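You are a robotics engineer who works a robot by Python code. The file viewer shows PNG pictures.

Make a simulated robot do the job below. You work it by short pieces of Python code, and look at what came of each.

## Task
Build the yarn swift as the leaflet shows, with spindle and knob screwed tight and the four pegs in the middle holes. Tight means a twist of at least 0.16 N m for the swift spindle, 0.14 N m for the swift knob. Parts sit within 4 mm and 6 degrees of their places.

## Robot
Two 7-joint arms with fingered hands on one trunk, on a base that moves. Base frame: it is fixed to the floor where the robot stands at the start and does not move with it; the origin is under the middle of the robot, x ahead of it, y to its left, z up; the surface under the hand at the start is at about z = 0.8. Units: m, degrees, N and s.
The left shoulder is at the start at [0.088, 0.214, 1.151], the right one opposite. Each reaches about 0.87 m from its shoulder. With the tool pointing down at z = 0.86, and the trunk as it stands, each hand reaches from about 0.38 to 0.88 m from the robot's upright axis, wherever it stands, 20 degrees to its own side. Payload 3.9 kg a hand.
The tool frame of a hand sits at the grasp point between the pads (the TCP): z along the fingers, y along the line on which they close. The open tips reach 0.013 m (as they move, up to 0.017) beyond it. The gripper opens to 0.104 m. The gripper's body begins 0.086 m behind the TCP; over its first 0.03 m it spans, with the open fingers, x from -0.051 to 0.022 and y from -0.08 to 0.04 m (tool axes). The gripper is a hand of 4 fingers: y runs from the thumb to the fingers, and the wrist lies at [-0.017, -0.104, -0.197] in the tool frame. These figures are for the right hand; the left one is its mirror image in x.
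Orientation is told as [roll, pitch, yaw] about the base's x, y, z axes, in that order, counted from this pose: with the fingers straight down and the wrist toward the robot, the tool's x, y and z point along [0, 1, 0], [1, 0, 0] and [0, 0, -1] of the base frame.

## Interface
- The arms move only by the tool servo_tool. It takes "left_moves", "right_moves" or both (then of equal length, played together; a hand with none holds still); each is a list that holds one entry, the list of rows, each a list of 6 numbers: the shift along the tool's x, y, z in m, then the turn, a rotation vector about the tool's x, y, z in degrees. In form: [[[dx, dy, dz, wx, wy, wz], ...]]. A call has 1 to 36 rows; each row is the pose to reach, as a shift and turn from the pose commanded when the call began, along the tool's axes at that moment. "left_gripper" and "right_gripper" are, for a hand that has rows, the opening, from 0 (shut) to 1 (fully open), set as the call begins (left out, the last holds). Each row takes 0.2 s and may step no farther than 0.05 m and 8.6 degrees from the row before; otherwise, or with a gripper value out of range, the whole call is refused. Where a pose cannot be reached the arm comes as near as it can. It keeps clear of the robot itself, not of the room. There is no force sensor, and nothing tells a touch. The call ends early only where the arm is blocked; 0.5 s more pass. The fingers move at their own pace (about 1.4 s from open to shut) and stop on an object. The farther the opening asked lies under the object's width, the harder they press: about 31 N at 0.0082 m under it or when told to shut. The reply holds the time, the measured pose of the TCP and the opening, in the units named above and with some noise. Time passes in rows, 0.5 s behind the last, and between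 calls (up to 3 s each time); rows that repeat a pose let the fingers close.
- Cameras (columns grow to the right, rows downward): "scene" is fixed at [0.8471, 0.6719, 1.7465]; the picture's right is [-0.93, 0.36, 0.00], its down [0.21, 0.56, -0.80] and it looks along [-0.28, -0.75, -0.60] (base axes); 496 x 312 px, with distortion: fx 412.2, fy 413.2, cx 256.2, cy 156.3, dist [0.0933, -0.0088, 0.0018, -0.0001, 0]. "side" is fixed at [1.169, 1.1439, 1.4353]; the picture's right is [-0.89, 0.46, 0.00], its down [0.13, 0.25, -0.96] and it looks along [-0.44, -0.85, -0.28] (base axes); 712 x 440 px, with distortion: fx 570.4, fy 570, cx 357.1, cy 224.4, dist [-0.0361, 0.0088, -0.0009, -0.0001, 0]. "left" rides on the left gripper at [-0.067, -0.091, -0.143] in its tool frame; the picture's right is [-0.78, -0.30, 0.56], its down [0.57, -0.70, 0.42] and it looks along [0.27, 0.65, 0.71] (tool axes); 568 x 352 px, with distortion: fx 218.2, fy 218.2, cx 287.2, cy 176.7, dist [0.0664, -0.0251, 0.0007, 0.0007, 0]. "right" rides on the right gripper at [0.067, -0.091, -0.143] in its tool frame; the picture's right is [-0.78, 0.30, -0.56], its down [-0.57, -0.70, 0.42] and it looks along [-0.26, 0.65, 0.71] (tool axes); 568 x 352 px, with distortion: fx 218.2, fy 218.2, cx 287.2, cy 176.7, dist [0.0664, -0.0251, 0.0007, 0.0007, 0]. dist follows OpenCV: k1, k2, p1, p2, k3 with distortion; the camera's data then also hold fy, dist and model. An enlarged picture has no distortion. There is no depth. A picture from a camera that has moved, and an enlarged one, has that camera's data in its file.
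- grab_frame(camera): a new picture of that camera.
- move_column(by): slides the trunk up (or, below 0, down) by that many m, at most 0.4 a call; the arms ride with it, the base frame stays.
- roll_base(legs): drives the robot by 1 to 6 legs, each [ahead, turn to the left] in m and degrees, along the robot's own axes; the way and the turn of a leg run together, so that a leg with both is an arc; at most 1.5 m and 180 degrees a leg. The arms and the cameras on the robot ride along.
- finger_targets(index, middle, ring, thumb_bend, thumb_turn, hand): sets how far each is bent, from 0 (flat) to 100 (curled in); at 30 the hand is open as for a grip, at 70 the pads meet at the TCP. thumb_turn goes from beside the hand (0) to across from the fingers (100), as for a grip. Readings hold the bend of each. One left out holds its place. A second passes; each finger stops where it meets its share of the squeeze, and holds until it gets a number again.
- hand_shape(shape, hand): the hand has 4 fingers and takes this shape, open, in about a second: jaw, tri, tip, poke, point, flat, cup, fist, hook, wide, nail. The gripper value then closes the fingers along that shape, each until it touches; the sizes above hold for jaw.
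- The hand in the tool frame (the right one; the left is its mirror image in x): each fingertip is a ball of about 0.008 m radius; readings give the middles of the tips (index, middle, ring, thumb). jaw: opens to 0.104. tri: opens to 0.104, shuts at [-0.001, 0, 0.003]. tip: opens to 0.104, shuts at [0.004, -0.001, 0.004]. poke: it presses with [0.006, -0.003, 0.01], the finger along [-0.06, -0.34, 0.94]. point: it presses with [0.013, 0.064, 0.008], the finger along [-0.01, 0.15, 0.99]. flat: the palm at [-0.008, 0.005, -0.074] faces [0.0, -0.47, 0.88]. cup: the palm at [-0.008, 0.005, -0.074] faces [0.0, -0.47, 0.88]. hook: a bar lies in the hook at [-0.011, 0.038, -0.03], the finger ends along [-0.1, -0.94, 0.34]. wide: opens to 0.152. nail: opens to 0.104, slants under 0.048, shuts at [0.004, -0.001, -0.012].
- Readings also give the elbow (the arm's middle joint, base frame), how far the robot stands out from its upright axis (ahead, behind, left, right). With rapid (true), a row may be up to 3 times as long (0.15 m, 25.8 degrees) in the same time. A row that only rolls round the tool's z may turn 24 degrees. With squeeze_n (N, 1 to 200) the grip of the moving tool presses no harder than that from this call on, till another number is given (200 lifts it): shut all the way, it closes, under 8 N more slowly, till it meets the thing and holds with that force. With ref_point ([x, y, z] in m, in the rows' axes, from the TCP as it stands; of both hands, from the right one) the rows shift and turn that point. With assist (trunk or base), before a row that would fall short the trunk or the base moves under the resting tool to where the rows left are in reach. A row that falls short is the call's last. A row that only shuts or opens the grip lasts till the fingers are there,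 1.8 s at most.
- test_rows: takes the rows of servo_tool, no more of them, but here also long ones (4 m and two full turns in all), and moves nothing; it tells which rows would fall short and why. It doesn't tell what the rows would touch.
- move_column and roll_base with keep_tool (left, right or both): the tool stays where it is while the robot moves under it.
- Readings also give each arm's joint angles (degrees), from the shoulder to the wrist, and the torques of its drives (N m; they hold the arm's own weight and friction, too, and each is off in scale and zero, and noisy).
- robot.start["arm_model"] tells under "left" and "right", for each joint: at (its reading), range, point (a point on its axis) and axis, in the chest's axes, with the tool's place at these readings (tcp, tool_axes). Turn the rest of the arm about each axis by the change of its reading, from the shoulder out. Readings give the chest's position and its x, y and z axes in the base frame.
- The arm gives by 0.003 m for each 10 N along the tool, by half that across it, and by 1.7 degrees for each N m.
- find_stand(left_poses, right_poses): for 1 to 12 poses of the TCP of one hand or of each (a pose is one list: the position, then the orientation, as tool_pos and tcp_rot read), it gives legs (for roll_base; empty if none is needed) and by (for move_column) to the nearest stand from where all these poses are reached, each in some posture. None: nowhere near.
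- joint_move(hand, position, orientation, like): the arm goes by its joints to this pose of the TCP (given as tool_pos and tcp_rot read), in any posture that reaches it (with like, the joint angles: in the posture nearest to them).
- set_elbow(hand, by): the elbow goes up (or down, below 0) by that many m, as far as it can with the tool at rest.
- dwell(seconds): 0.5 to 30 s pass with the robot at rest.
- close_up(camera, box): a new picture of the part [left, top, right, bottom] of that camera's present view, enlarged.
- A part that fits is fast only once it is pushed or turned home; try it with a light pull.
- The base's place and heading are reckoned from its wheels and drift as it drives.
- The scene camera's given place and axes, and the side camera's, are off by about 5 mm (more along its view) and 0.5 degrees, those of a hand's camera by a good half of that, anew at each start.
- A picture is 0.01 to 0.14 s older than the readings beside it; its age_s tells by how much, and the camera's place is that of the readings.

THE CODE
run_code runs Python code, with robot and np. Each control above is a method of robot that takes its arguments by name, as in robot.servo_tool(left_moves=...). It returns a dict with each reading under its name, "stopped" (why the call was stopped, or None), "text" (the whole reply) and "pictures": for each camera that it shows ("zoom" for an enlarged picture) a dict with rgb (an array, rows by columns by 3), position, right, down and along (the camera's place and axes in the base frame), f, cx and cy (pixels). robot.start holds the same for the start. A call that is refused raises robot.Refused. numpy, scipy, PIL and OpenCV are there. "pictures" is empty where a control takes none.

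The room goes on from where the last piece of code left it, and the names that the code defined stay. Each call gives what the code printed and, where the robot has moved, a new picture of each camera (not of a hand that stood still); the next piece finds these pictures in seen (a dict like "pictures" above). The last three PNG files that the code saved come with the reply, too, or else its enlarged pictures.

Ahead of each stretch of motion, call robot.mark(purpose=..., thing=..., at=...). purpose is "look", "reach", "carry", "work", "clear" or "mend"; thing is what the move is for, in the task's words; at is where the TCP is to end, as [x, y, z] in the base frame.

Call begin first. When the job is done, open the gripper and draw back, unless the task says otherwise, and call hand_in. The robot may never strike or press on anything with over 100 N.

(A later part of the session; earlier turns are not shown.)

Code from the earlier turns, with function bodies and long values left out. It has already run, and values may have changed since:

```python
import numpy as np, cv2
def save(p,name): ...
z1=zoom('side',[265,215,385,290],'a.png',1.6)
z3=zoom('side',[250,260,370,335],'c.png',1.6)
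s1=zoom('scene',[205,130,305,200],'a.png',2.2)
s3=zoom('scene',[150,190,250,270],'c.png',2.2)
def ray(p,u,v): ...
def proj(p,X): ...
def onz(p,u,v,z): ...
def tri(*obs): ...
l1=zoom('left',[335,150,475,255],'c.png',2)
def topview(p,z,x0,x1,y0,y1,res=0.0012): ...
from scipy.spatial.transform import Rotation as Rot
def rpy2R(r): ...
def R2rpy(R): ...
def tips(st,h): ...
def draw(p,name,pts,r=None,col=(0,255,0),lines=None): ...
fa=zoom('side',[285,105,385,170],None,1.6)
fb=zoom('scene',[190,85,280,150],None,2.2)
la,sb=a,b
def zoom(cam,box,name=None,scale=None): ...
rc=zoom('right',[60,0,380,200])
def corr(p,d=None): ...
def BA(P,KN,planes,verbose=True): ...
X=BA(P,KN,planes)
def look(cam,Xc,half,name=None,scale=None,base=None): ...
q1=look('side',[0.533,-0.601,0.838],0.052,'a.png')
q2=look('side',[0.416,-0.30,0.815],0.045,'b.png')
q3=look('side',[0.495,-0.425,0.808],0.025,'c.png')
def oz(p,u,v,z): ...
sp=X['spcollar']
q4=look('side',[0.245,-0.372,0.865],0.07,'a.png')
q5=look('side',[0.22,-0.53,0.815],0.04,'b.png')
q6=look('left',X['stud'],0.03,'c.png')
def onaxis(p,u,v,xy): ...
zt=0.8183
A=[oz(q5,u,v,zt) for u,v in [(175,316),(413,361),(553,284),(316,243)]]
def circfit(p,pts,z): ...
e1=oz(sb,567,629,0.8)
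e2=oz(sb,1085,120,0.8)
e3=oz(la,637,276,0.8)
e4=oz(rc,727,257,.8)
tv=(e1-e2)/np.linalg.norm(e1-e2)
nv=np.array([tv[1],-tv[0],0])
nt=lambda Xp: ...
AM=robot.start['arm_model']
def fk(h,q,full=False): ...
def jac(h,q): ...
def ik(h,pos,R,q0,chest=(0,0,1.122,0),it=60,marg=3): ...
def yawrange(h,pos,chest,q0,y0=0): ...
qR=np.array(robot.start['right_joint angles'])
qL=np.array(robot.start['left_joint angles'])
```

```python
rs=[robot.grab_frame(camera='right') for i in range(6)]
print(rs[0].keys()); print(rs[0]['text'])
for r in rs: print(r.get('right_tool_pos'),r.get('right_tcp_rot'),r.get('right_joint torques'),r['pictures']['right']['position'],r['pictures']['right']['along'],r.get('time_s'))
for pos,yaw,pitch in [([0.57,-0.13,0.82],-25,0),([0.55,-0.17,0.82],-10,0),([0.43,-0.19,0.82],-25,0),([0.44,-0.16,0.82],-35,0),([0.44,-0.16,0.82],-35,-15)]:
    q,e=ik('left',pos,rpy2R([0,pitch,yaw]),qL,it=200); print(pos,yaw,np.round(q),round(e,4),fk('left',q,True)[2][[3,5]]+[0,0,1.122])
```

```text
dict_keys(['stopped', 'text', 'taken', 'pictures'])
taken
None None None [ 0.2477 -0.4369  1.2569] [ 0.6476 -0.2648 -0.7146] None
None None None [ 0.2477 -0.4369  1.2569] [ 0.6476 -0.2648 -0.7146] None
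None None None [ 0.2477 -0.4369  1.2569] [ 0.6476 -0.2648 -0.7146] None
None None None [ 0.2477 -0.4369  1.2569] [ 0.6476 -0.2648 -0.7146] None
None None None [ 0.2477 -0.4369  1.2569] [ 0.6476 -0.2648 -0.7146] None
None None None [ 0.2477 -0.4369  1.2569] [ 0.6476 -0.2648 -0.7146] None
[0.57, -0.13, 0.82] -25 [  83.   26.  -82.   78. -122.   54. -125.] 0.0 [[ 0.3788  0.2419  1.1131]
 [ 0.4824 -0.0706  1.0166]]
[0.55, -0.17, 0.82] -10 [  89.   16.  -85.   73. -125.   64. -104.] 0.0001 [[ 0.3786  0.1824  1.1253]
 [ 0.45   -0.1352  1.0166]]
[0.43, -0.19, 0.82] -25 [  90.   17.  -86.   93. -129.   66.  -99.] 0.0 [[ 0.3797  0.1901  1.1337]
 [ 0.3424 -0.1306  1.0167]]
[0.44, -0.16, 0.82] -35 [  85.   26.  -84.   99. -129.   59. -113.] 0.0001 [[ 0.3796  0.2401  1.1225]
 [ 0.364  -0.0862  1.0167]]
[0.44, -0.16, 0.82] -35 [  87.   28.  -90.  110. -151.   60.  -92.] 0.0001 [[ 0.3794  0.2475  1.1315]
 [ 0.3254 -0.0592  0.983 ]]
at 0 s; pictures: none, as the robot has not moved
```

```python
def tr(*obs): return tri(*[(corr(o[0]),o[1],o[2]) for o in obs])
pl=np.array(robot.start['left_tool_pos']); Rl=rpy2R(robot.start['left_tcp_rot'])
for n,A_,B_ in [('ringMCP',(385,145),(435,178)),('PIP',(280,335),(328,368)),('DIP',(260,465),(314,480)),('thMCP',(610,248),(700,165)),('thIP',(662,393),(750,284))]:
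    Xp,e=tr((fa,)+A_,(fb,)+B_); print(n,(Xp-pl)@Rl,e)
w1=zoom('side',[270,140,410,265],'a.png')
w2=zoom('scene',[195,45,325,165],'b.png')
w3=zoom('side',[320,25,470,150],'c.png')
```

```text
ringMCP [ 0.0345  0.028  -0.0807] [0.0002, 0.0002]
PIP [ 0.0379  0.0546 -0.0426] [0.0003, 0.0003]
DIP [ 0.0373  0.0596 -0.0153] [0.0003, 0.0003]
thMCP [ 0.0004 -0.0418 -0.0512] [0.0007, 0.0007]
thIP [ 0.0013 -0.0535 -0.0183] [0.0002, 0.0002]
at 0 s; pictures: a.png, b.png, c.png
```

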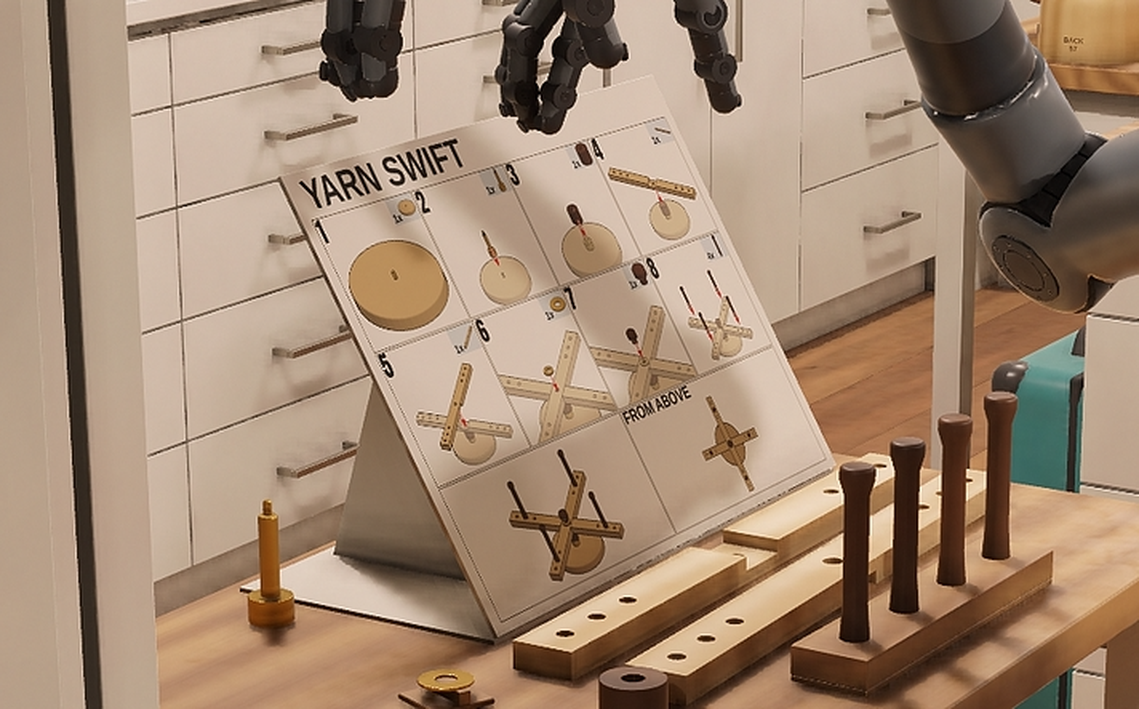

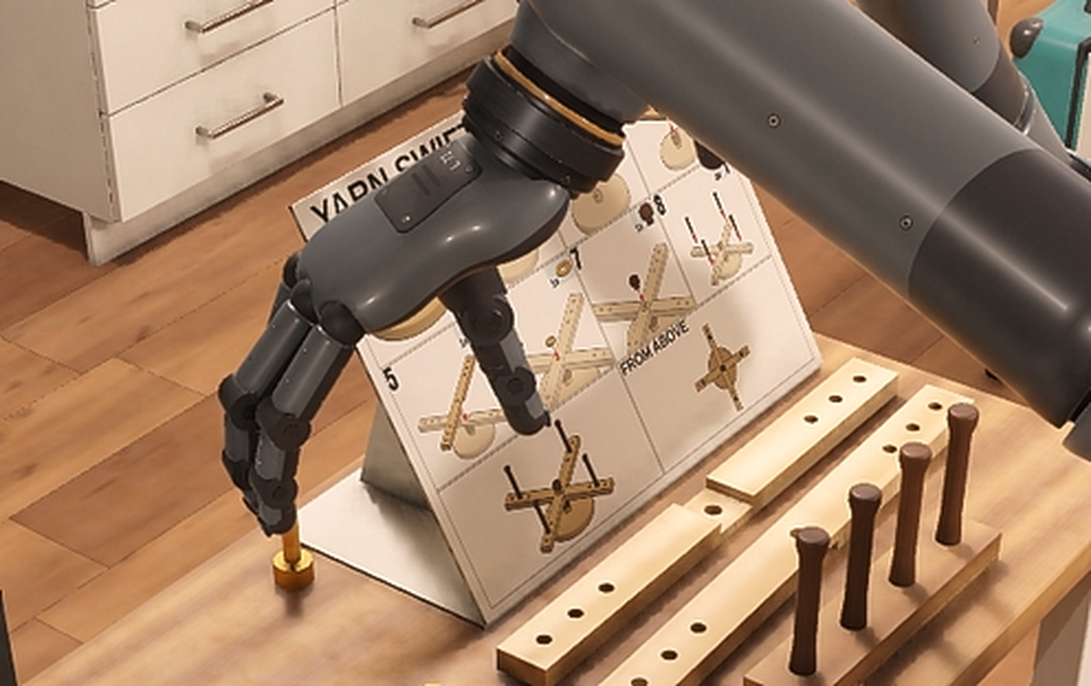

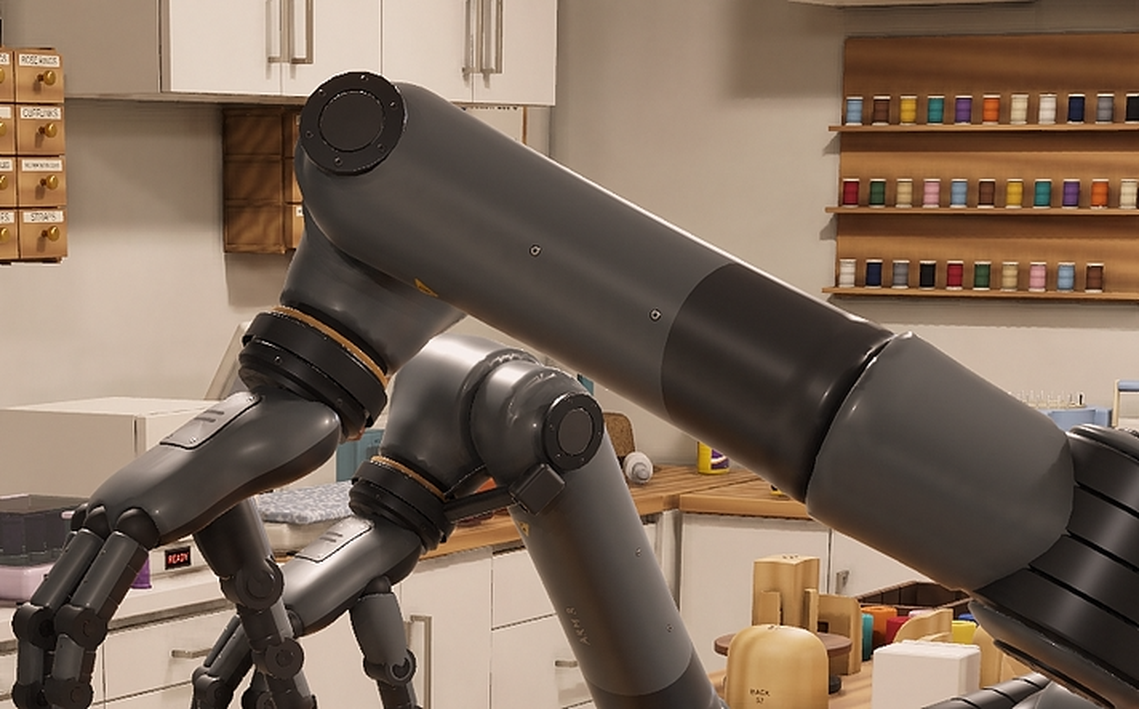

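```python
LF_TL,e=tr((w1,283,177),(w2,293,205)); LF_BL,e2=tr((w1,499,638),(w2,486,622)); LF_BR,e3=tr((w1,836,467),(w2,823,367))
print(nt(LF_TL),e,nt(LF_BL),e2,nt(LF_BR),e3, 'gusset',nt(tr((w1,334,555),(w2,361,481))[0]))
def seg(a,b,r,n=5): return [np.r_[np.array(a)+(np.array(b)-np.array(a))*s,r] for s in np.linspace(0,1,n)]
def handspheres(h,w=0.03):
    k=w/0.104; y=w/2+0.008; out=[]
    for x0,x1 in [(0.011,0.007+0.005*k),(-0.012,-0.011),(-0.035,-0.030-0.005*k)]:
        pip=[x0,0.036+0.019*k,-0.035-0.008*k]
        out+=seg([x0,0.028,-0.081],pip,0.013)+seg(pip,[x1,y+0.008*(1-k),-0.015],0.012)+seg([x1,y,0.003],[x1,y,-0.005],0.009,2)
        out+=seg([x0,0.025,-0.085],[x0*0.8-0.004,-0.05,-0.125],0.018)
    m=[0,-0.03-0.012*k,-0.048]
    out+=seg([0,-0.022,-0.09],m,0.016)+seg(m,[0,-y-0.006*(1-k)+0.006*k,-0.018],0.013)+seg([0,-y,0.002],[0,-y,-0.005],0.009,2)
    out+=seg([-0.017,-0.068,-0.148],[-0.017,-0.104,-0.197],0.042,3)+[np.array([-0.017,-0.104,-0.197,0.06]),np.array([0.071,-0.101,-0.154,0.025])]
    out=np.array(out)
    if h=='left': out[:,0]*=-1
    return out
def bodyspheres(h,pos,R,q,cz,w=0.03):
    H=handspheres(h,w); W=np.c_[H[:,:3]@R.T+pos,H[:,3]]
    pts=fk(h,q,True)[2]+[0,0,cz]
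    return np.r_[W,seg(pts[5],pts[3],0.058,8),seg(pts[3],pts[1],0.06,6)]
def d_rect(Sp,o,a,b):
    v=Sp[:,:3]-o; s=np.clip(v@a/(a@a),0,1); t=np.clip(v@b/(b@b),0,1)
    return np.linalg.norm(v-s[:,None]*a-t[:,None]*b,axis=1)-Sp[:,3]
def d_leaf(Sp): return d_rect(Sp,LF_BL,LF_TL-LF_BL,LF_BR-LF_BL).min()-0.003
def d_pegs(Sp,ids=(1,2,3,4)):
    out=9
    for i in ids:
        c=X['peg%d'%i]; dz=np.clip(Sp[:,2]-0.918,0,9); out=min(out,(np.hypot(np.hypot(Sp[:,0]-c[0],Sp[:,1]-c[1]),dz)-Sp[:,3]-0.0105).min())
    return out
def toolR(yaw,tx=0,ty=0): return rpy2R([0,0,yaw])@Rot.from_rotvec([tx,ty,0],degrees=True).as_matrix()
res=[]
for yaw in range(-150,31,15):
    row=[]
    for tx,ty in [(0,0),(0,-10),(0,10),(0,-20),(0,20),(-10,0),(10,0),(-20,0),(20,0)]:
        pos=np.array([0.533,-0.601,0.853]);R=toolR(yaw,tx,ty)
        q,e=ik('right',pos,R,qR,it=120)
        row.append('%4d%s'%(d_leaf(bodyspheres('right',pos,R,q,1.122))*1000,'*' if e>1e-3 else ' '))
    print(yaw,*row)
```

```text
[0.797 0.117 1.064] [0.0004, 0.0004] [0.65  0.114 0.803] [0.0009, 0.0009] [ 0.647 -0.293  0.807] [0.0007, 0.0007] gusset [0.83  0.037 0.802]
-150    5    16*   -1    28*   -5    14     4    25*    0 
-135   10    21     0    33*   -5    10     6    18    -1 
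-120    9    22    -1    37    -8    11     5    13    -6 
-105    6    22    -7    39   -16     8     2    11   -11 
-90    2    19   -13    36   -15     3     0     5   -17 
-75   -6    12   -15    33   -14    -2    -9    -4   -22 
-60  -11     5   -16    25   -19   -17   -19   -11   -25 
-45  -19    -5   -23    16   -33   -12   -30   -19   -27 
-30  -24   -18   -38     3   -36   -19   -40   -18   -35 
-15  -37   -20   -35    -9   -58   -28   -40   -24   -42 
0  -38   -31   -58   -18   -49   -41   -39   -42   -50 
15  -53   -43   -46   -25   -47   -56   -53   -61   -53 
30  -48   -47   -53   -39   -41*  -48   -54   -59   -49
at 0 s; pictures: none, as the robot has not moved
```

```python
from scipy.spatial.transform import Slerp
ST=robot.start
CMD={h:(np.array(ST[h+'_tool_pos']),rpy2R([0,0,0])) for h in ('left','right')}
def path(h,wps,v=0.035,w=8.0,blend=0.03,start=None,ramp=2):
    """smooth rows through waypoints [(pos,R)], corners rounded"""
    p0,Rr=start or CMD[h]; Pp=[np.array(p0)]+[np.array(a[0],float) for a in wps]; Rs=[Rr]+[a[1] for a in wps]
    vs=[a[2] if len(a)>2 else v for a in wps]
    c=[max(np.linalg.norm(Pp[i+1]-Pp[i])/vs[i],np.degrees(Rot.from_matrix(Rs[i].T@Rs[i+1]).magnitude())/w,1e-3) for i in range(len(wps))]
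    s=np.r_[0,np.cumsum(c)]; sl=Slerp(s,Rot.from_matrix(np.array(Rs))); Pp=np.array(Pp)
    n=int(np.ceil(s[-1]+ramp)); out=[]
    for k in range(1,n+1):
        tt=np.clip((k-np.linspace(0,ramp,21))/(n-ramp),0,1)*s[-1]
        out.append((np.array([np.interp(tt,s,Pp[:,j]).mean() for j in range(3)]),sl(np.clip(tt,0,s[-1])).mean().as_matrix()))
    return out
def torows(h,poses):
    p0,Rr=CMD[h]
    return [[float(x) for x in np.r_[Rr.T@(p-p0),Rot.from_matrix(Rr.T@R).as_rotvec(degrees=True)]] for p,R in poses]
def meas(h,st=None):
    st=st or ST; return np.array(st[h+'_tool_pos']),rpy2R(st[h+'_tcp_rot'])
def report(h):
    p,R=meas(h); c,Rc=CMD[h]
    print(h,'t=%.1f'%ST['time_s'],'pos',p,'rot',ST[h+'_tcp_rot'],'dev mm',np.round((p-c)*1000,1),'deg',np.round(Rot.from_matrix(R@Rc.T).as_rotvec(degrees=True),2),'w',ST[h+'_grip_width'],'\n   q',ST[h+'_joint angles'],'tau',ST[h+'_joint torques'],'elbow',ST[h+'_elbow'],'chest z',ST['chest position'][2],'stopped',ST['stopped'])
LOG=[]
def run(left=None,right=None,lg=None,rg=None,quiet=False,**kw):
    global ST
    n=max(len(left or []),len(right or [])); H={}
    for h,ps in (('left',left),('right',right)):
        if ps: H[h]=list(ps)+[ps[-1]]*(n-len(ps))
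    for i in range(0,n,36):
        a=dict(kw)
        for h in H:
            a[h+'_moves']=[torows(h,H[h][i:i+36])]
            g=lg if h=='left' else rg
            if g is not None and i==0: a[h+'_gripper']=float(g)
        ST=robot.servo_tool(**a); LOG.append({k:v for k,v in ST.items() if k!='pictures'})
        for h in H: CMD[h]=H[h][i:i+36][-1]
        if ST['stopped']:
            print('STOPPED',ST['stopped'],ST['text']); break
    if not quiet:
        for h in H: report(h)
    return ST
def test(h,poses):
    idx=np.unique(np.linspace(0,len(poses)-1,min(36,len(poses))).round().astype(int))
    r=robot.test_rows(**{h+'_moves':[torows(h,[poses[i] for i in idx])]}); print(r['text'])
robot.mark(purpose='reach',thing='swift base',at=[0.57,-0.139,0.815])
ST=robot.hand_shape(shape='flat',hand='left'); print(ST['text'])
```

```text
time_s: 0.9
left_tool_pos: [0.6074, -0.1156, 1.2158]
left_tcp_rot: [0.0, 0.0, 0.0]
left_grip_width: 0.0959
left_shape: flat
left_bend: [3.0, 2.0, 3.0, 35.0, 4.0]
left_fingertips: [[-0.0162, 0.0926, -0.0209], [0.0115, 0.1024, -0.0157], [0.0381, 0.0937, -0.0201], [-0.0496, 0.0515, -0.0447]]
left_joint angles: [117.5, 23.7, -65.5, 47.5, -102.9, 91.0, -131.7]
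left_joint torques: [19.67, 8.55, 6.1, -3.17, -0.1, -0.78, 0.12]
left_elbow: [0.3398, 0.1777, 1.2909]
right_tool_pos: [0.3387, -0.5034, 1.1123]
right_tcp_rot: [0.1, -0.1, 0.0]
right_grip_width: 0.1037
right_shape: jaw
right_bend: [30.0, 30.0, 30.0, 30.0, 98.0]
right_fingertips: [[0.0123, 0.06, 0.0032], [-0.0112, 0.0601, 0.0041], [-0.0343, 0.0595, 0.0005], [-0.0004, -0.06, 0.0007]]
right_joint angles: [-12.6, 63.0, 65.5, 127.2, 86.2, -110.2, 11.1]
right_joint torques: [3.34, 11.73, 5.36, 1.22, -0.57, 0.76, -0.03]
right_elbow: [0.0375, -0.4929, 1.0171]
trunk travel left (down, up): [-0.575, 0.365]
robot x, y, heading: [-0.0006, 0.004, 0.2]
stands out: [0.721, 0.24, 0.282, 0.56]
chest position: [0.0008, 0.0002, 1.1219]
chest axes: [[1.0, 0.0, -0.0002], [0.0, 1.0, 0.0002], [0.0002, -0.0002, 1.0]]
at 1 s; pictures: scene, left, side
```

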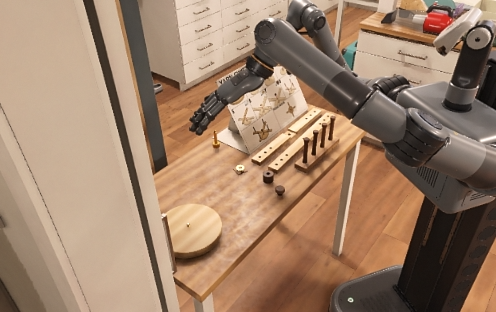

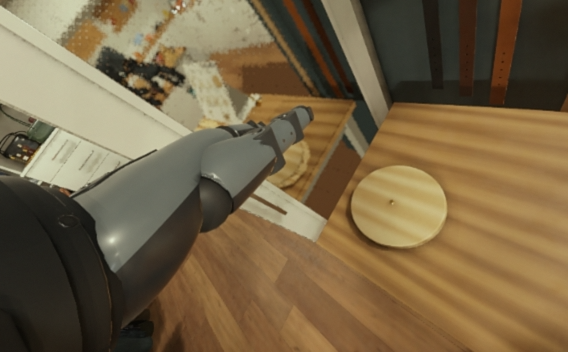

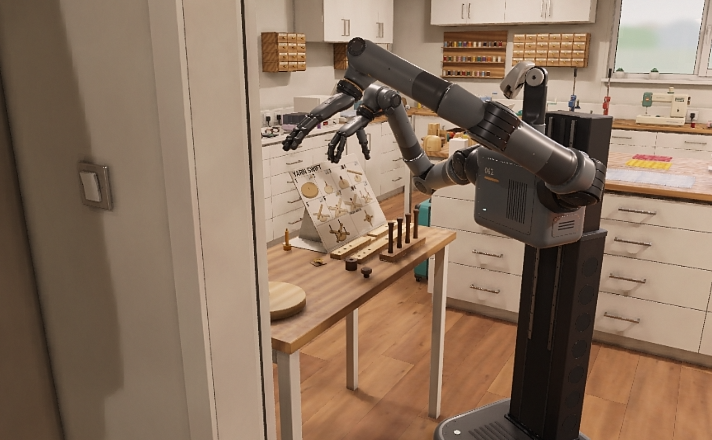

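```python
tipL=np.array([0.0115,0.1024,-0.0157])
RL=toolR(-33,-17,0)
C0=np.array([0.7373,-0.2028,0.823])
ct=C0+0.069*np.array([np.cos(np.radians(121)),np.sin(np.radians(121)),0])+[0,0,0.008]
pL=ct-RL@tipL
print(pL, (np.array(ST['left_fingertips'])@RL.T+pL))
ps=path('left',[(pL+[-0.005,0,0.06],RL,0.04),(pL+[0,0,0.008],RL,0.02),(pL+[0,0,-0.003],RL,0.005)])
print(len(ps)); test('left',ps)
```

```text
[ 0.6172 -0.1025  0.786 ] [[ 0.6775 -0.161   0.8331]
 [ 0.7018 -0.1437  0.831 ]
 [ 0.7082 -0.1161  0.8327]
 [ 0.6206 -0.1638  0.8439]]
17
every row is in reach
left fingertips at the last pose, as now bent (base frame): [[0.677, -0.161, 0.829], [0.701, -0.145, 0.829], [0.708, -0.117, 0.83], [0.62, -0.164, 0.842]]
at 1 s; pictures: scene, side
```

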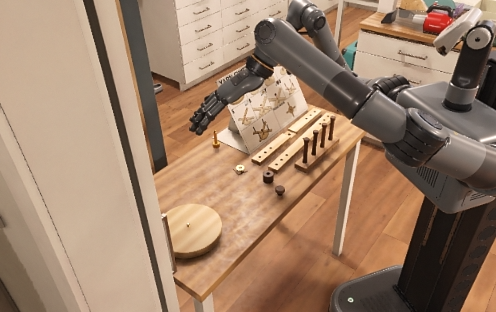

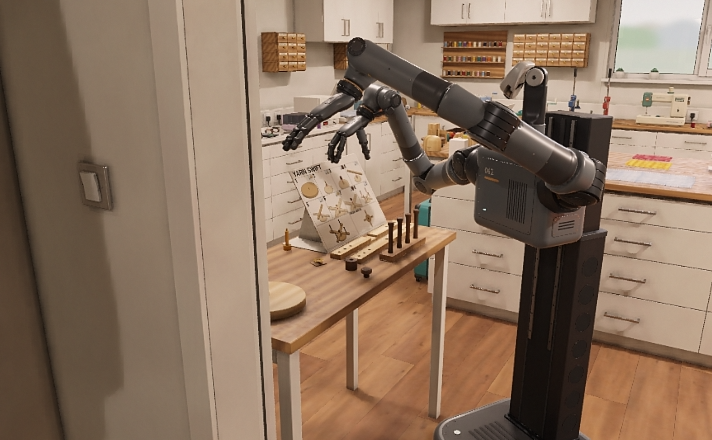

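```python
robot.mark(purpose='reach',thing='swift base',at=(pL+[0,0,-0.006]).tolist())
ps=path('left',[(pL+[-0.005,0,0.06],RL,0.04),(pL+[0,0,0.008],RL,0.02),(pL+[0,0,-0.006],RL,0.005)])
run(left=ps); print(ST['left_fingertips'],ST['left_bend']); print(tips(ST,'left'))
```

```text
left t=4.8 pos [ 0.6165 -0.1037  0.7808] rot [-0.1, -17.3, -32.8] dev mm [-0.7 -1.2  0.8] deg [-0.24 -0.2   0.17] w 0.0959 
   q [74.1, 32.1, -83.4, 81.0, -146.4, 34.3, -117.5] tau [18.95, 3.44, 8.96, -0.33, -0.03, -0.49, 0.14] elbow [0.3672, 0.2833, 1.078] chest z 1.1219 stopped None
[[-0.0166, 0.0951, -0.0239], [0.0115, 0.1069, -0.0207], [0.0387, 0.0977, -0.0236], [-0.0409, 0.0558, -0.0462]] [0.0, 0.0, 0.0, 70.0, 1.0]
[[ 0.6779 -0.1629  0.8319]
 [ 0.7034 -0.146   0.8323]
 [ 0.71   -0.1179  0.8323]
 [ 0.6276 -0.1594  0.8416]]
at 5 s; pictures: scene, left, side
```

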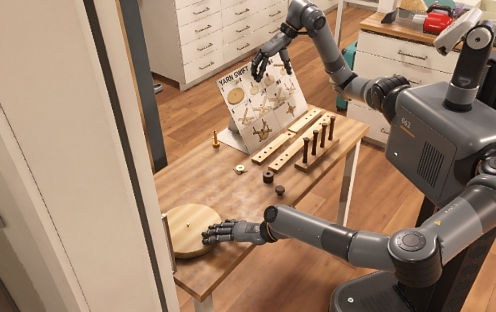

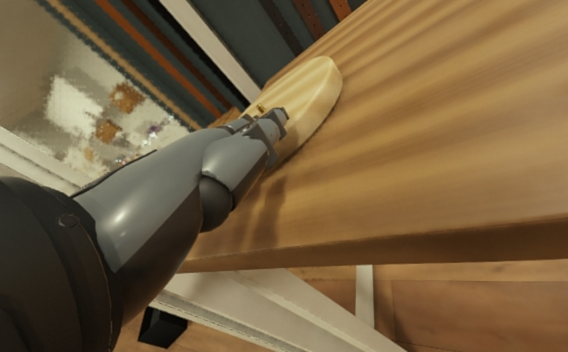

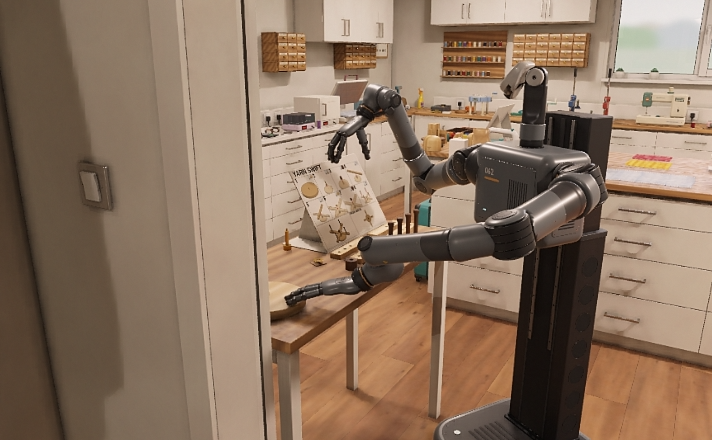

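```python
robot.mark(purpose='work',thing='swift base',at=CMD['left'][0].tolist())
ST=robot.finger_targets(index=7,middle=6,ring=7,hand='left'); report('left'); print(ST['left_fingertips'],ST['left_bend']); print(tips(ST,'left'))
z=look('scene',[0.70,-0.16,0.83],0.08,'a.png')
```

```text
left t=6.1 pos [ 0.6188 -0.1056  0.7889] rot [0.4, -18.9, -33.2] dev mm [ 1.6 -3.1  8.9] deg [-0.72 -1.8  -0.08] w 0.0367 
   q [73.8, 32.5, -82.7, 82.0, -148.7, 34.4, -116.4] tau [13.25, 2.6, 3.46, -0.98, 0.9, 0.59, 0.17] elbow [0.3643, 0.2872, 1.0797] chest z 1.1226 stopped None
[[-0.0161, 0.0909, -0.0188], [0.011, 0.0994, -0.0132], [0.0377, 0.0885, -0.0156], [-0.0409, 0.0558, -0.0462]] [3.0, 5.0, 8.0, 73.0, 1.0]
[[ 0.6768 -0.163   0.836 ]
 [ 0.6999 -0.1456  0.8337]
 [ 0.7051 -0.1172  0.8326]
 [ 0.628  -0.1609  0.8504]]
at 6 s; pictures: scene, left, side, a.png
```

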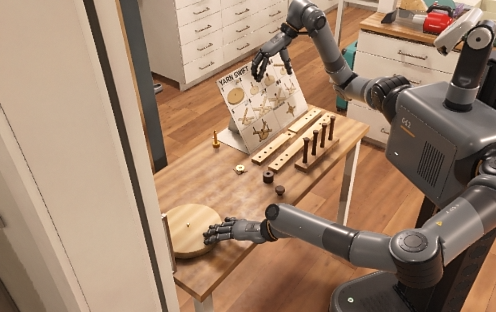

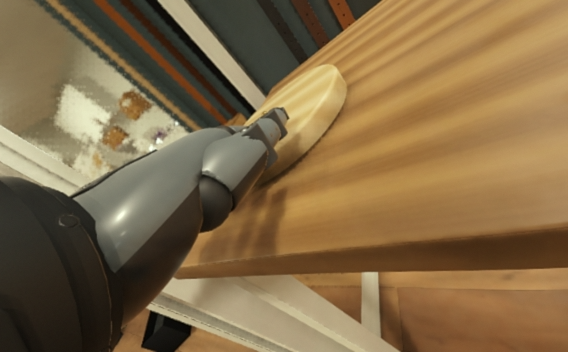

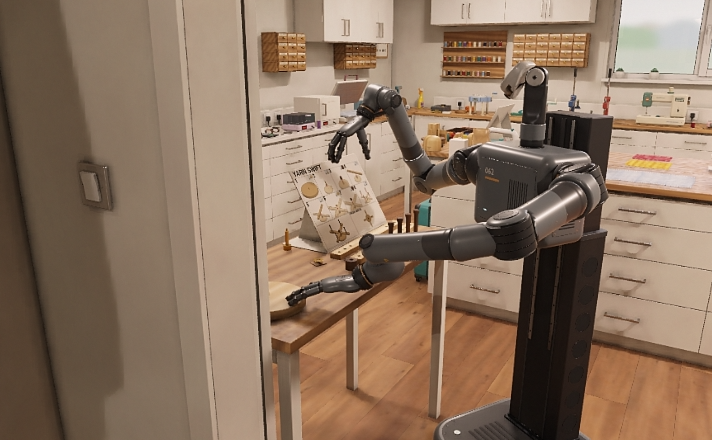

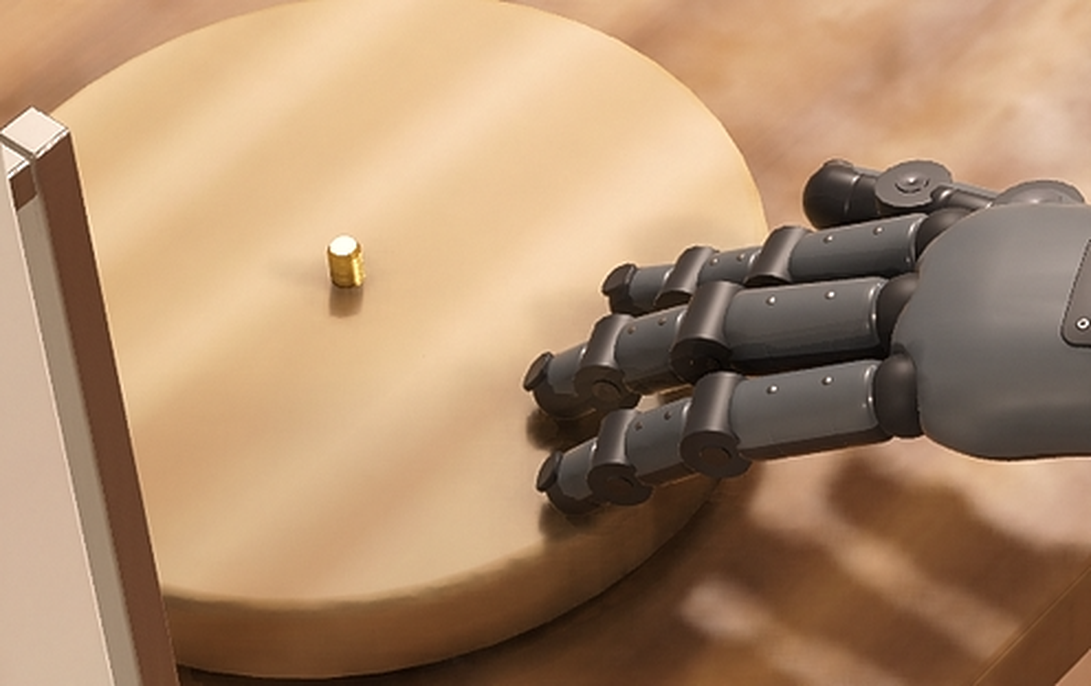

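```python
pL2=CMD['left'][0]+[-0.135,-0.068,0]
robot.mark(purpose='carry',thing='swift base',at=pL2.tolist())
run(left=path('left',[(pL2,RL,0.018)],ramp=3)); print(tips(ST,'left'))
z=look('scene',[0.62,-0.26,0.83],0.1,'a.png')
```

```text
left t=8.9 pos [ 0.4816 -0.1697  0.7812] rot [-0.3, -17.0, -32.8] dev mm [-0.6  0.8  1.2] deg [-0.24  0.16  0.11] w 0.0365 
   q [69.0, 25.2, -81.0, 100.2, -161.8, 57.9, -104.1] tau [16.93, 0.79, 9.2, 0.91, -0.36, -0.35, 0.08] elbow [0.3613, 0.2586, 1.0446] chest z 1.1241 stopped None
[[ 0.5397 -0.225   0.8229]
 [ 0.5616 -0.2075  0.816 ]
 [ 0.5706 -0.1816  0.8222]
 [ 0.493  -0.2254  0.8419]]
at 9 s; pictures: scene, left, side, a.png
```

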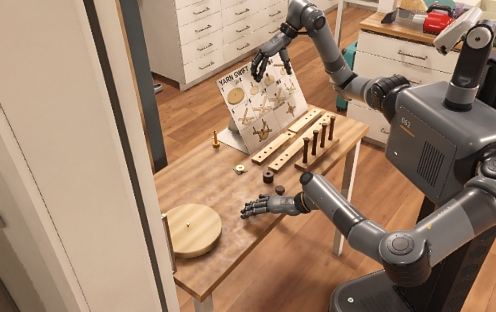

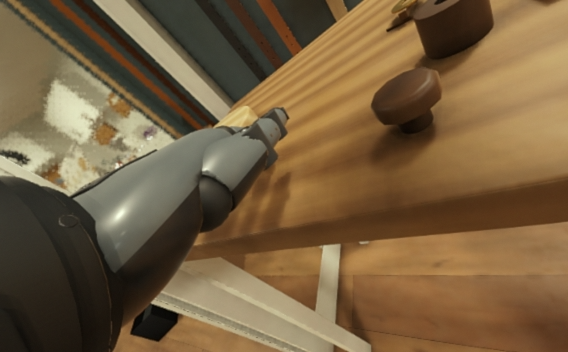

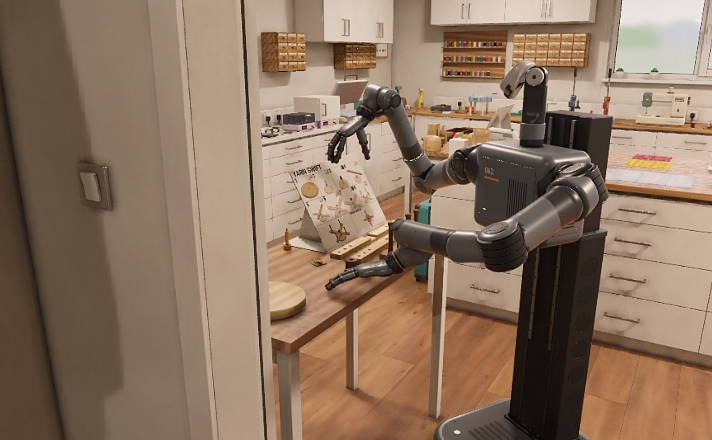

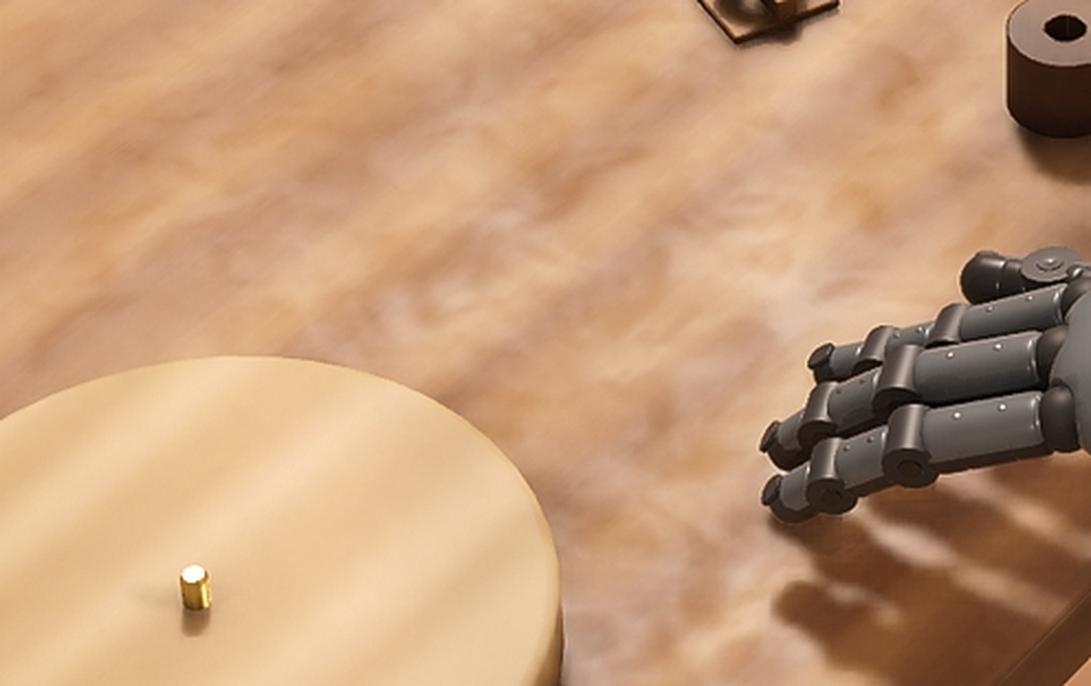

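```python
s3b=zoom('scene',[150,190,250,270],'a.png'); z3b=zoom('side',[250,260,370,335],'b.png')
for A_,B_,roi in [(s3,s3b,(slice(115,160),slice(180,225))),(s3,s3b,(slice(60,240),slice(130,340))),(z3,z3b,(slice(120,360),slice(125,340)))]:
    a_=cv2.cvtColor(A_['rgb'],cv2.COLOR_RGB2GRAY).astype('float32')[roi]; b_=cv2.cvtColor(B_['rgb'],cv2.COLOR_RGB2GRAY).astype('float32')[roi]
    cc,Wp=cv2.findTransformECC(a_,b_,np.eye(2,3,dtype='float32'),cv2.MOTION_EUCLIDEAN,(3,100,1e-6)); print(cc,Wp)
d=np.abs(s3['rgb'].astype(int)-s3b['rgb']).clip(0,40)*6
save(cv2.resize(d.astype('uint8'),None,fx=2,fy=2),'c.png')
```

```text
0.9529050463361185 [[ 1.     -0.0089  0.1364]
 [ 0.0089  1.     -0.3658]]
0.9654084097458213 [[ 1.      0.0092 -1.1096]
 [-0.0092  1.      2.0709]]
0.9810565572621032 [[ 0.9994  0.0336 -3.4872]
 [-0.0336  0.9994  5.3227]]
at 9 s; pictures: a.png, b.png, c.png
```

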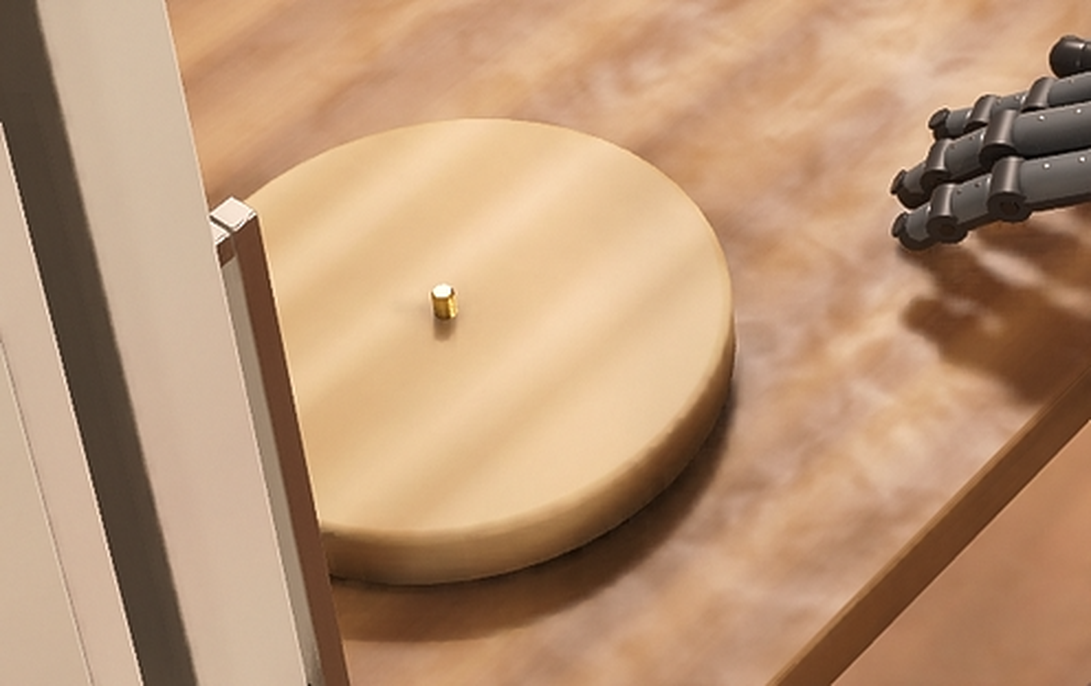

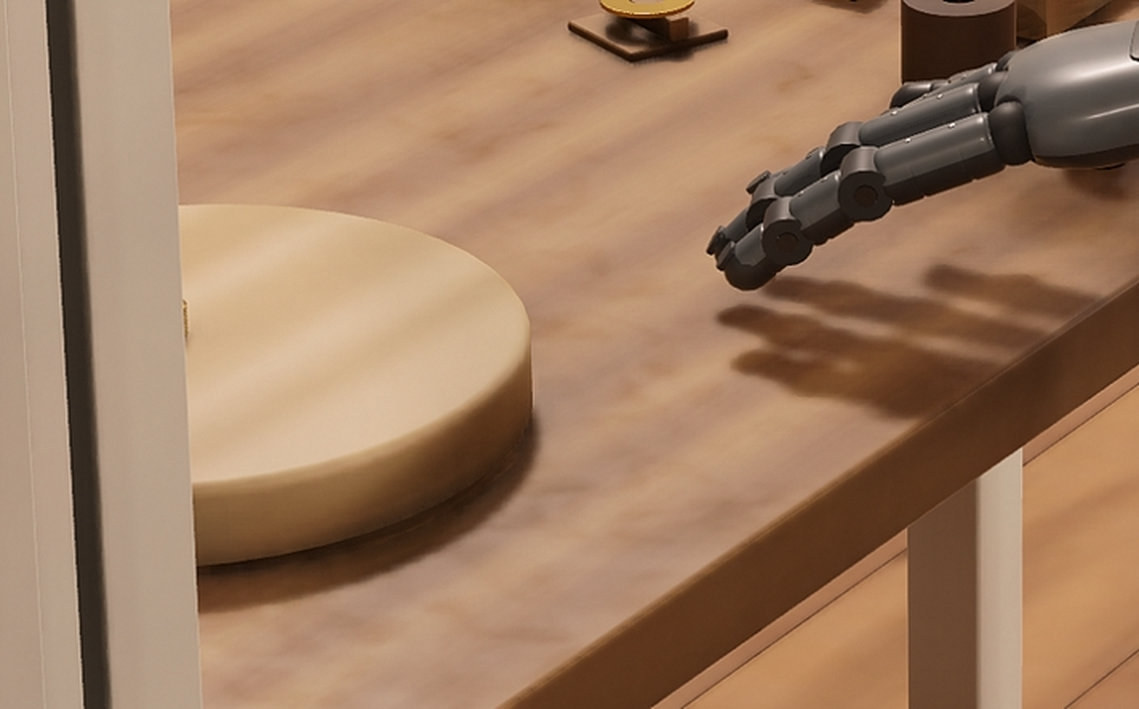

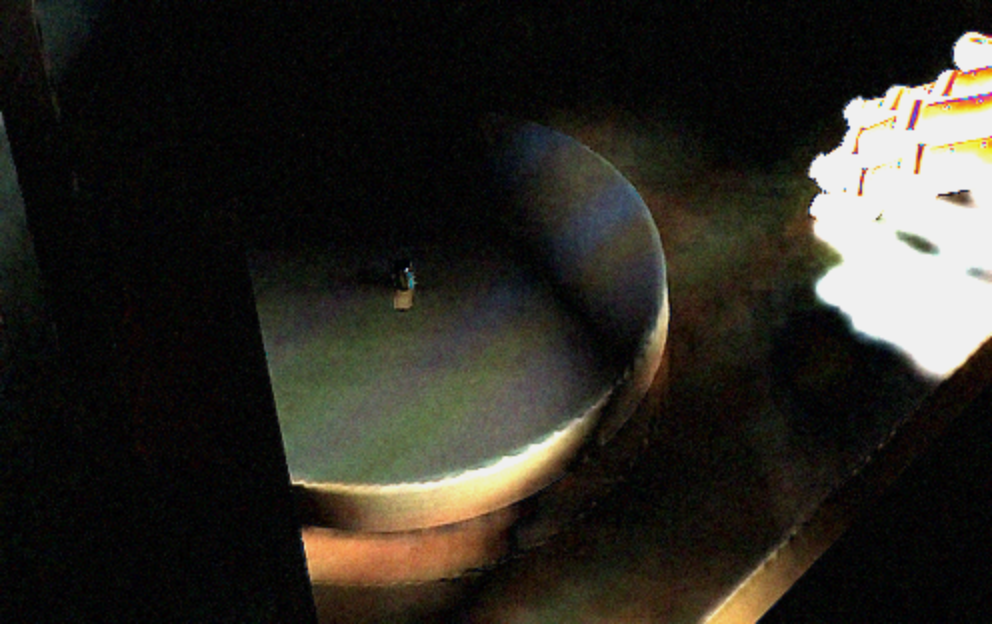

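```python
import time
C0=np.array([0.7373,-0.2028,0.8243])
holes=[C0[:2]+0.165*np.array([np.cos(a_),np.sin(a_)]) for a_ in np.radians([76,166,256,346])]
seeds=[qR,np.array([24,47,-20,109,34,-78,35.]),np.array([-25,10,43,130,14,-70,12.]),np.array([0,70,0,120,70,-70,0.])]
def feas(pos,R,chest):
    for s_ in seeds:
        q,e=ik('right',pos,R,s_,chest,50,marg=5)
        if e<1e-3: return q
    return None
t0=time.time()
for x0,y0,hd in [(0.08,0,0),(0.12,0,0),(0.16,0,0),(0.16,-0.02,-15),(0.2,0.0,-20)]:
    print('stand',x0,y0,hd)
    for cz in (1.122,1.25,1.35):
        ch=(x0,y0,cz,hd)
        s_='  cz %.2f roll %s '%(cz,(yawrange('right',[0.737,-0.203,0.87],ch,seeds[1]) or [None])[0])
        s_+=' far %s'%(feas([*holes[3],1.0],toolR(0),ch) is not None)
        s_+=' spin %s'%(feas([0.533,-0.601,0.85],toolR(-90,0,-8),ch) is not None)
        s_+=' U %s'%[y for y in(-57,123) if feas([0.2,-0.5,0.815],toolR(y),ch) is not None]
        for i in (1,4): s_+=' peg%d %s'%(i,[y for y in range(-180,180,45) if feas([*X['peg%d'%i][:2],0.93],toolR(y),ch) is not None])
        print(s_)
print(time.time()-t0)
```

```text
stand 0.08 0 0
  cz 1.12 roll [-130, 120]  far True spin True U [-57] peg1 [135] peg4 [135]
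  cz 1.25 roll [-110, 100]  far True spin True U [-57, 123] peg1 [135] peg4 [-180, 45, 135]
  cz 1.35 roll [-90, 70]  far False spin True U [-57, 123] peg1 [-180, -135, -90, 90, 135] peg4 [-135, 0, 45, 90, 135]
stand 0.12 0 0
  cz 1.12 roll [-140, 200]  far True spin True U [-57] peg1 [135] peg4 [135]
  cz 1.25 roll [-130, 130]  far True spin True U [-57, 123] peg1 [135] peg4 [-180, 45, 135]
  cz 1.35 roll [-110, 100]  far True spin True U [-57, 123] peg1 [-135, 90, 135] peg4 [-45, 0, 45, 90, 135]
stand 0.16 0 0
  cz 1.12 roll [-130, 210]  far True spin True U [-57] peg1 [] peg4 [135]
  cz 1.25 roll [-120, 210]  far True spin True U [123] peg1 [135] peg4 [-180, -90, 135]
  cz 1.35 roll [-140, 130]  far True spin True U [-57, 123] peg1 [-135, -45, 90, 135] peg4 [-45, 45, 135]
stand 0.16 -0.02 -15
  cz 1.12 roll [-140, 140]  far True spin True U [123] peg1 [] peg4 [135]
  cz 1.25 roll [-120, 110]  far True spin True U [-57, 123] peg1 [] peg4 [135]
  cz 1.35 roll [-90, 90]  far True spin True U [-57, 123] peg1 [-135, -90, 90, 135] peg4 [0, 45, 90, 135]
stand 0.2 0.0 -20
  cz 1.12 roll [-140, 200]  far True spin True U [123] peg1 [] peg4 [135]
  cz 1.25 roll [-100, 130]  far True spin True U [-57, 123] peg1 [] peg4 [45, 135]
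  cz 1.35 roll [-110, 100]  far True spin True U [-57, 123] peg1 [-135, 90, 135] peg4 [-180, -135, 0, 45, 90, 135]
96.98714065551758
at 9 s; pictures: none, as the robot has not moved
```

```python
def fkb(h,Q):
    m=AM[h]; N=len(Q); R=np.tile(np.eye(3),(N,1,1)); t=np.zeros((N,3)); pts=[];axs=[]
    for i in range(7):
        p=np.array(m['point'][i]);ax=np.array(m['axis'][i]);ax=ax/np.linalg.norm(ax)
        pts.append(R@p+t); axs.append(R@ax)
        th=np.radians(Q[:,i]-m['at'][i])[:,None,None]; K=np.array([[0,-ax[2],ax[1]],[ax[2],0,-ax[0]],[-ax[1],ax[0],0]])
        Ri=np.eye(3)+np.sin(th)*K+(1-np.cos(th))*(K@K)
        t=t+np.einsum('nij,nj->ni',R,p-Ri@p); R=R@Ri
    return R@np.array(m['tcp'])+t,R@np.array(m['tool_axes']).T,np.stack(pts,1),np.stack(axs,1)
def ikb(h,Pw,Rw,Q0,chest,it=70,marg=5):
    Rc=Rot.from_euler('z',chest[3],degrees=True).as_matrix()
    Pc=(np.array(Pw)-np.array(chest[:3]))@Rc; Rt=Rc.T@np.array(Rw)
    rg=np.array(AM[h]['range']); lo,hi=rg[:,0]+marg,rg[:,1]-marg
    Q=np.clip(np.array(Q0,float)*np.ones((len(Pc),1)),lo,hi)
    for i in range(it):
        p,R,pts,axs=fkb(h,Q)
        J=np.concatenate([np.cross(axs,p[:,None]-pts),0.3*axs],2).transpose(0,2,1)
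        e=np.c_[Pc-p,0.3*Rot.from_matrix(Rt@R.transpose(0,2,1)).as_rotvec()]
        x=(Q-(lo+hi)/2)/((hi-lo)/2); W=np.clip(1-x**6,0.02,1)
        JW=J*W[:,None,:]; Jp=JW.transpose(0,2,1)@np.linalg.inv(JW@J.transpose(0,2,1)+2e-4*np.eye(6))
        g=-0.08*x**5*(i<it-15)
        dq=np.einsum('nij,nj->ni',Jp,e-np.einsum('nij,nj->ni',J,g))+g
        dq*=np.minimum(1,0.25/(np.abs(dq).max(1,keepdims=True)+1e-12))
        Q=np.clip(Q+np.degrees(dq),lo,hi)
    return Q,np.linalg.norm(e,axis=1)
def feasb(poses,chest):
    Pw=np.array([p for p,R in poses]*len(seeds)); Rw=np.array([R for p,R in poses]*len(seeds)); Q0=np.repeat(np.array(seeds),len(poses),0)
    Q,e=ikb('right',Pw,Rw,Q0,chest); return (e<1e-3).reshape(len(seeds),-1).any(0)
yaws=np.arange(-180,180,30)
items={'stud':[0.737,-0.203,0.87],'far':[*holes[3],0.99],'near':[*holes[1],0.99],'left':[*holes[0],0.99],'spin':[0.533,-0.601,0.85],'knob':[0.412,-0.2565,0.825],'spacer':[0.422,-0.337,0.825],'U':[0.22,-0.49,0.815],'peg1':[0.2695,-0.358,0.92],'peg4':[0.115,-0.449,0.92]}
print(' '*22,*['%-12s'%k for k in items])
for x0,y0,hd in [(0.12,0,0),(0.15,0.08,10),(0.2,0.1,0),(0.24,0.12,-15),(0.3,0.15,-30)]:
    for cz in (1.122,1.22,1.32):
        f=feasb([(np.array(p),toolR(y)) for p in items.values() for y in yaws],(x0,y0,cz,hd)).reshape(len(items),-1)
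        print('%.2f %.2f %3d cz %.2f '%(x0,y0,hd,cz),*[''.join('#' if a_ else '.' for a_ in r_) for r_ in f])
```

```text
                       stud         far          near         left         spin         knob         spacer       U            peg1         peg4        
0.12 0.00   0 cz 1.12  .########### ....####.... #.###...#### ...########. ############ #..#......## #..#.....### #...#..###.# ...........# ...........#
0.12 0.00   0 cz 1.22  .##########. ....####.... #..######### ...########. ############ #..##..#.### #.###.###### .###.####### ...........# #...#..#...#
0.12 0.00   0 cz 1.32  ..########.. ....####.... #...######## ...#######.. #########... #.########## #.########## ############ ..#......### .#.....##..#
0.15 0.08  10 cz 1.12  ############ ...######... ##......#### ..########## #########... ..........## #.......#### #########..# #..........# ###..##....#
0.15 0.08  10 cz 1.22  ############ ...######... ##..#....### ############ #########... #.##....#### ####...##### ############ #.......#..# ########...#
0.15 0.08  10 cz 1.32  ############ ...######... ##.###.##### ############ .#######.... ############ ############ ############ ##.....##### #########..#
0.20 0.10   0 cz 1.12  ############ ...######... #........### #.########## #########... ..........## #.......#### #########..# #..........# ###..##....#
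0.20 0.10   0 cz 1.22  #..######### ...######... #...#....### #.########## #########... #.##....#### #.##...##### ############ #.......#..# ########...#
0.20 0.10   0 cz 1.32  ############ ...######... #..###.##### #.########## .#######.... ############ ############ ############ .##...###### #########..#
0.24 0.12 -15 cz 1.12  #.########## ...######... #.#.....#### ..########## #########... .........### #.#.....#### ############ #.......#.## ###..##...##
0.24 0.12 -15 cz 1.22  #..######### ...######... #...#....### #.########## ########.... #.##....#### #.########## ############ .......##### ########..##
0.24 0.12 -15 cz 1.32  ############ ...#####.... #..###.##### #.########## .######..... ############ ############ ############ ###...###### ############
0.30 0.15 -30 cz 1.12  .########### ...#####.... ..#.....#### ..########## ########.... ..#.....#### ..#....##### ############ .......##### ##.#####..##
0.30 0.15 -30 cz 1.22  ..########## ...#####.... ..#.#...#### ..########## .#######.... ..##.####### .########### ############ .#.....##### ############
0.30 0.15 -30 cz 1.32  ..#########. ...#####.... ...######### ...######### .######..... .########### ############ ############ .########### ############
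at 9 s; pictures: none, as the robot has not moved
```

```python
robot.mark(purpose='clear',thing='swift base',at=[0.36,0.2,0.98])
ST=robot.move_column(by=0.2); print(ST['text'])
for h in CMD: CMD[h]=(CMD[h][0]+[0,0,0.2],CMD[h][1])
report('left');report('right')
psL=path('left',[(np.array([0.36,0.2,0.96]),toolR(-25,-12,0),0.045)]); test('left',psL)
```

```text
time_s: 12.0
left_tool_pos: [0.4818, -0.1703, 0.9787]
left_tcp_rot: [-0.1, -17.1, -32.8]
left_grip_width: 0.0365
left_shape: fingers
left_bend: [6.0, 9.0, 7.0, 73.0, 1.0]
left_fingertips: [[-0.0151, 0.0875, -0.0168], [0.0115, 0.0941, -0.0077], [0.0381, 0.0897, -0.0156], [-0.0409, 0.0558, -0.0462]]
left_joint angles: [68.7, 25.2, -80.7, 100.3, -161.8, 58.0, -104.6]
left_joint torques: [17.46, 1.56, 9.46, 1.4, -0.32, -0.34, 0.06]
left_elbow: [0.3598, 0.2598, 1.2404]
right_tool_pos: [0.3386, -0.5027, 1.3117]
right_tcp_rot: [0.1, 0.0, 0.0]
right_grip_width: 0.1037
right_shape: jaw
right_bend: [30.0, 30.0, 30.0, 30.0, 98.0]
right_fingertips: [[0.0123, 0.06, 0.0032], [-0.0112, 0.0601, 0.0041], [-0.036, 0.0597, 0.0003], [-0.0004, -0.06, 0.0007]]
right_joint angles: [-12.6, 62.8, 65.4, 127.3, 86.1, -110.2, 11.1]
right_joint torques: [3.25, 12.9, 6.03, 0.94, -0.51, 0.68, 0.09]
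right_elbow: [0.0365, -0.4915, 1.2141]
trunk travel left (down, up): [-0.775, 0.165]
robot x, y, heading: [-0.0006, 0.004, 0.2]
stands out: [0.583, 0.24, 0.315, 0.56]
chest position: [-0.0003, -0.0009, 1.3225]
chest axes: [[1.0, 0.0, -0.0003], [0.0, 1.0, 0.0003], [0.0003, -0.0003, 1.0]]
left t=12.0 pos [ 0.4818 -0.1703  0.9787] rot [-0.1, -17.1, -32.8] dev mm [-0.4  0.2 -1.3] deg [-0.13 -0.03  0.17] w 0.0365 
   q [68.7, 25.2, -80.7, 100.3, -161.8, 58.0, -104.6] tau [17.46, 1.56, 9.46, 1.4, -0.32, -0.34, 0.06] elbow [0.3598, 0.2598, 1.2404] chest z 1.3225 stopped None
right t=12.0 pos [ 0.3386 -0.5027  1.3117] rot [0.1, 0.0, 0.0] dev mm [-0.1  0.7 -0.6] deg [0.1 0.  0. ] w 0.1037 
   q [-12.6, 62.8, 65.4, 127.3, 86.1, -110.2, 11.1] tau [3.25, 12.9, 6.03, 0.94, -0.51, 0.68, 0.09] elbow [0.0365, -0.4915, 1.2141] chest z 1.3225 stopped None
left hand would fall short: row 5, 6, 7, 8, 9, 10, 11 (row 5: joint 5 at its end (1 is at the shoulder); short by 0.04 m and 1.0 degrees; another posture of the arm reaches the last pose; with assist the robot looks for a place from which the rows are in reach)
left fingertips at the last pose, as now bent (base frame): [[0.427, 0.151, 0.994], [0.445, 0.172, 0.988], [0.451, 0.199, 0.994], [0.382, 0.144, 1.018]]
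at 12 s; pictures: scene, right, left, side
```

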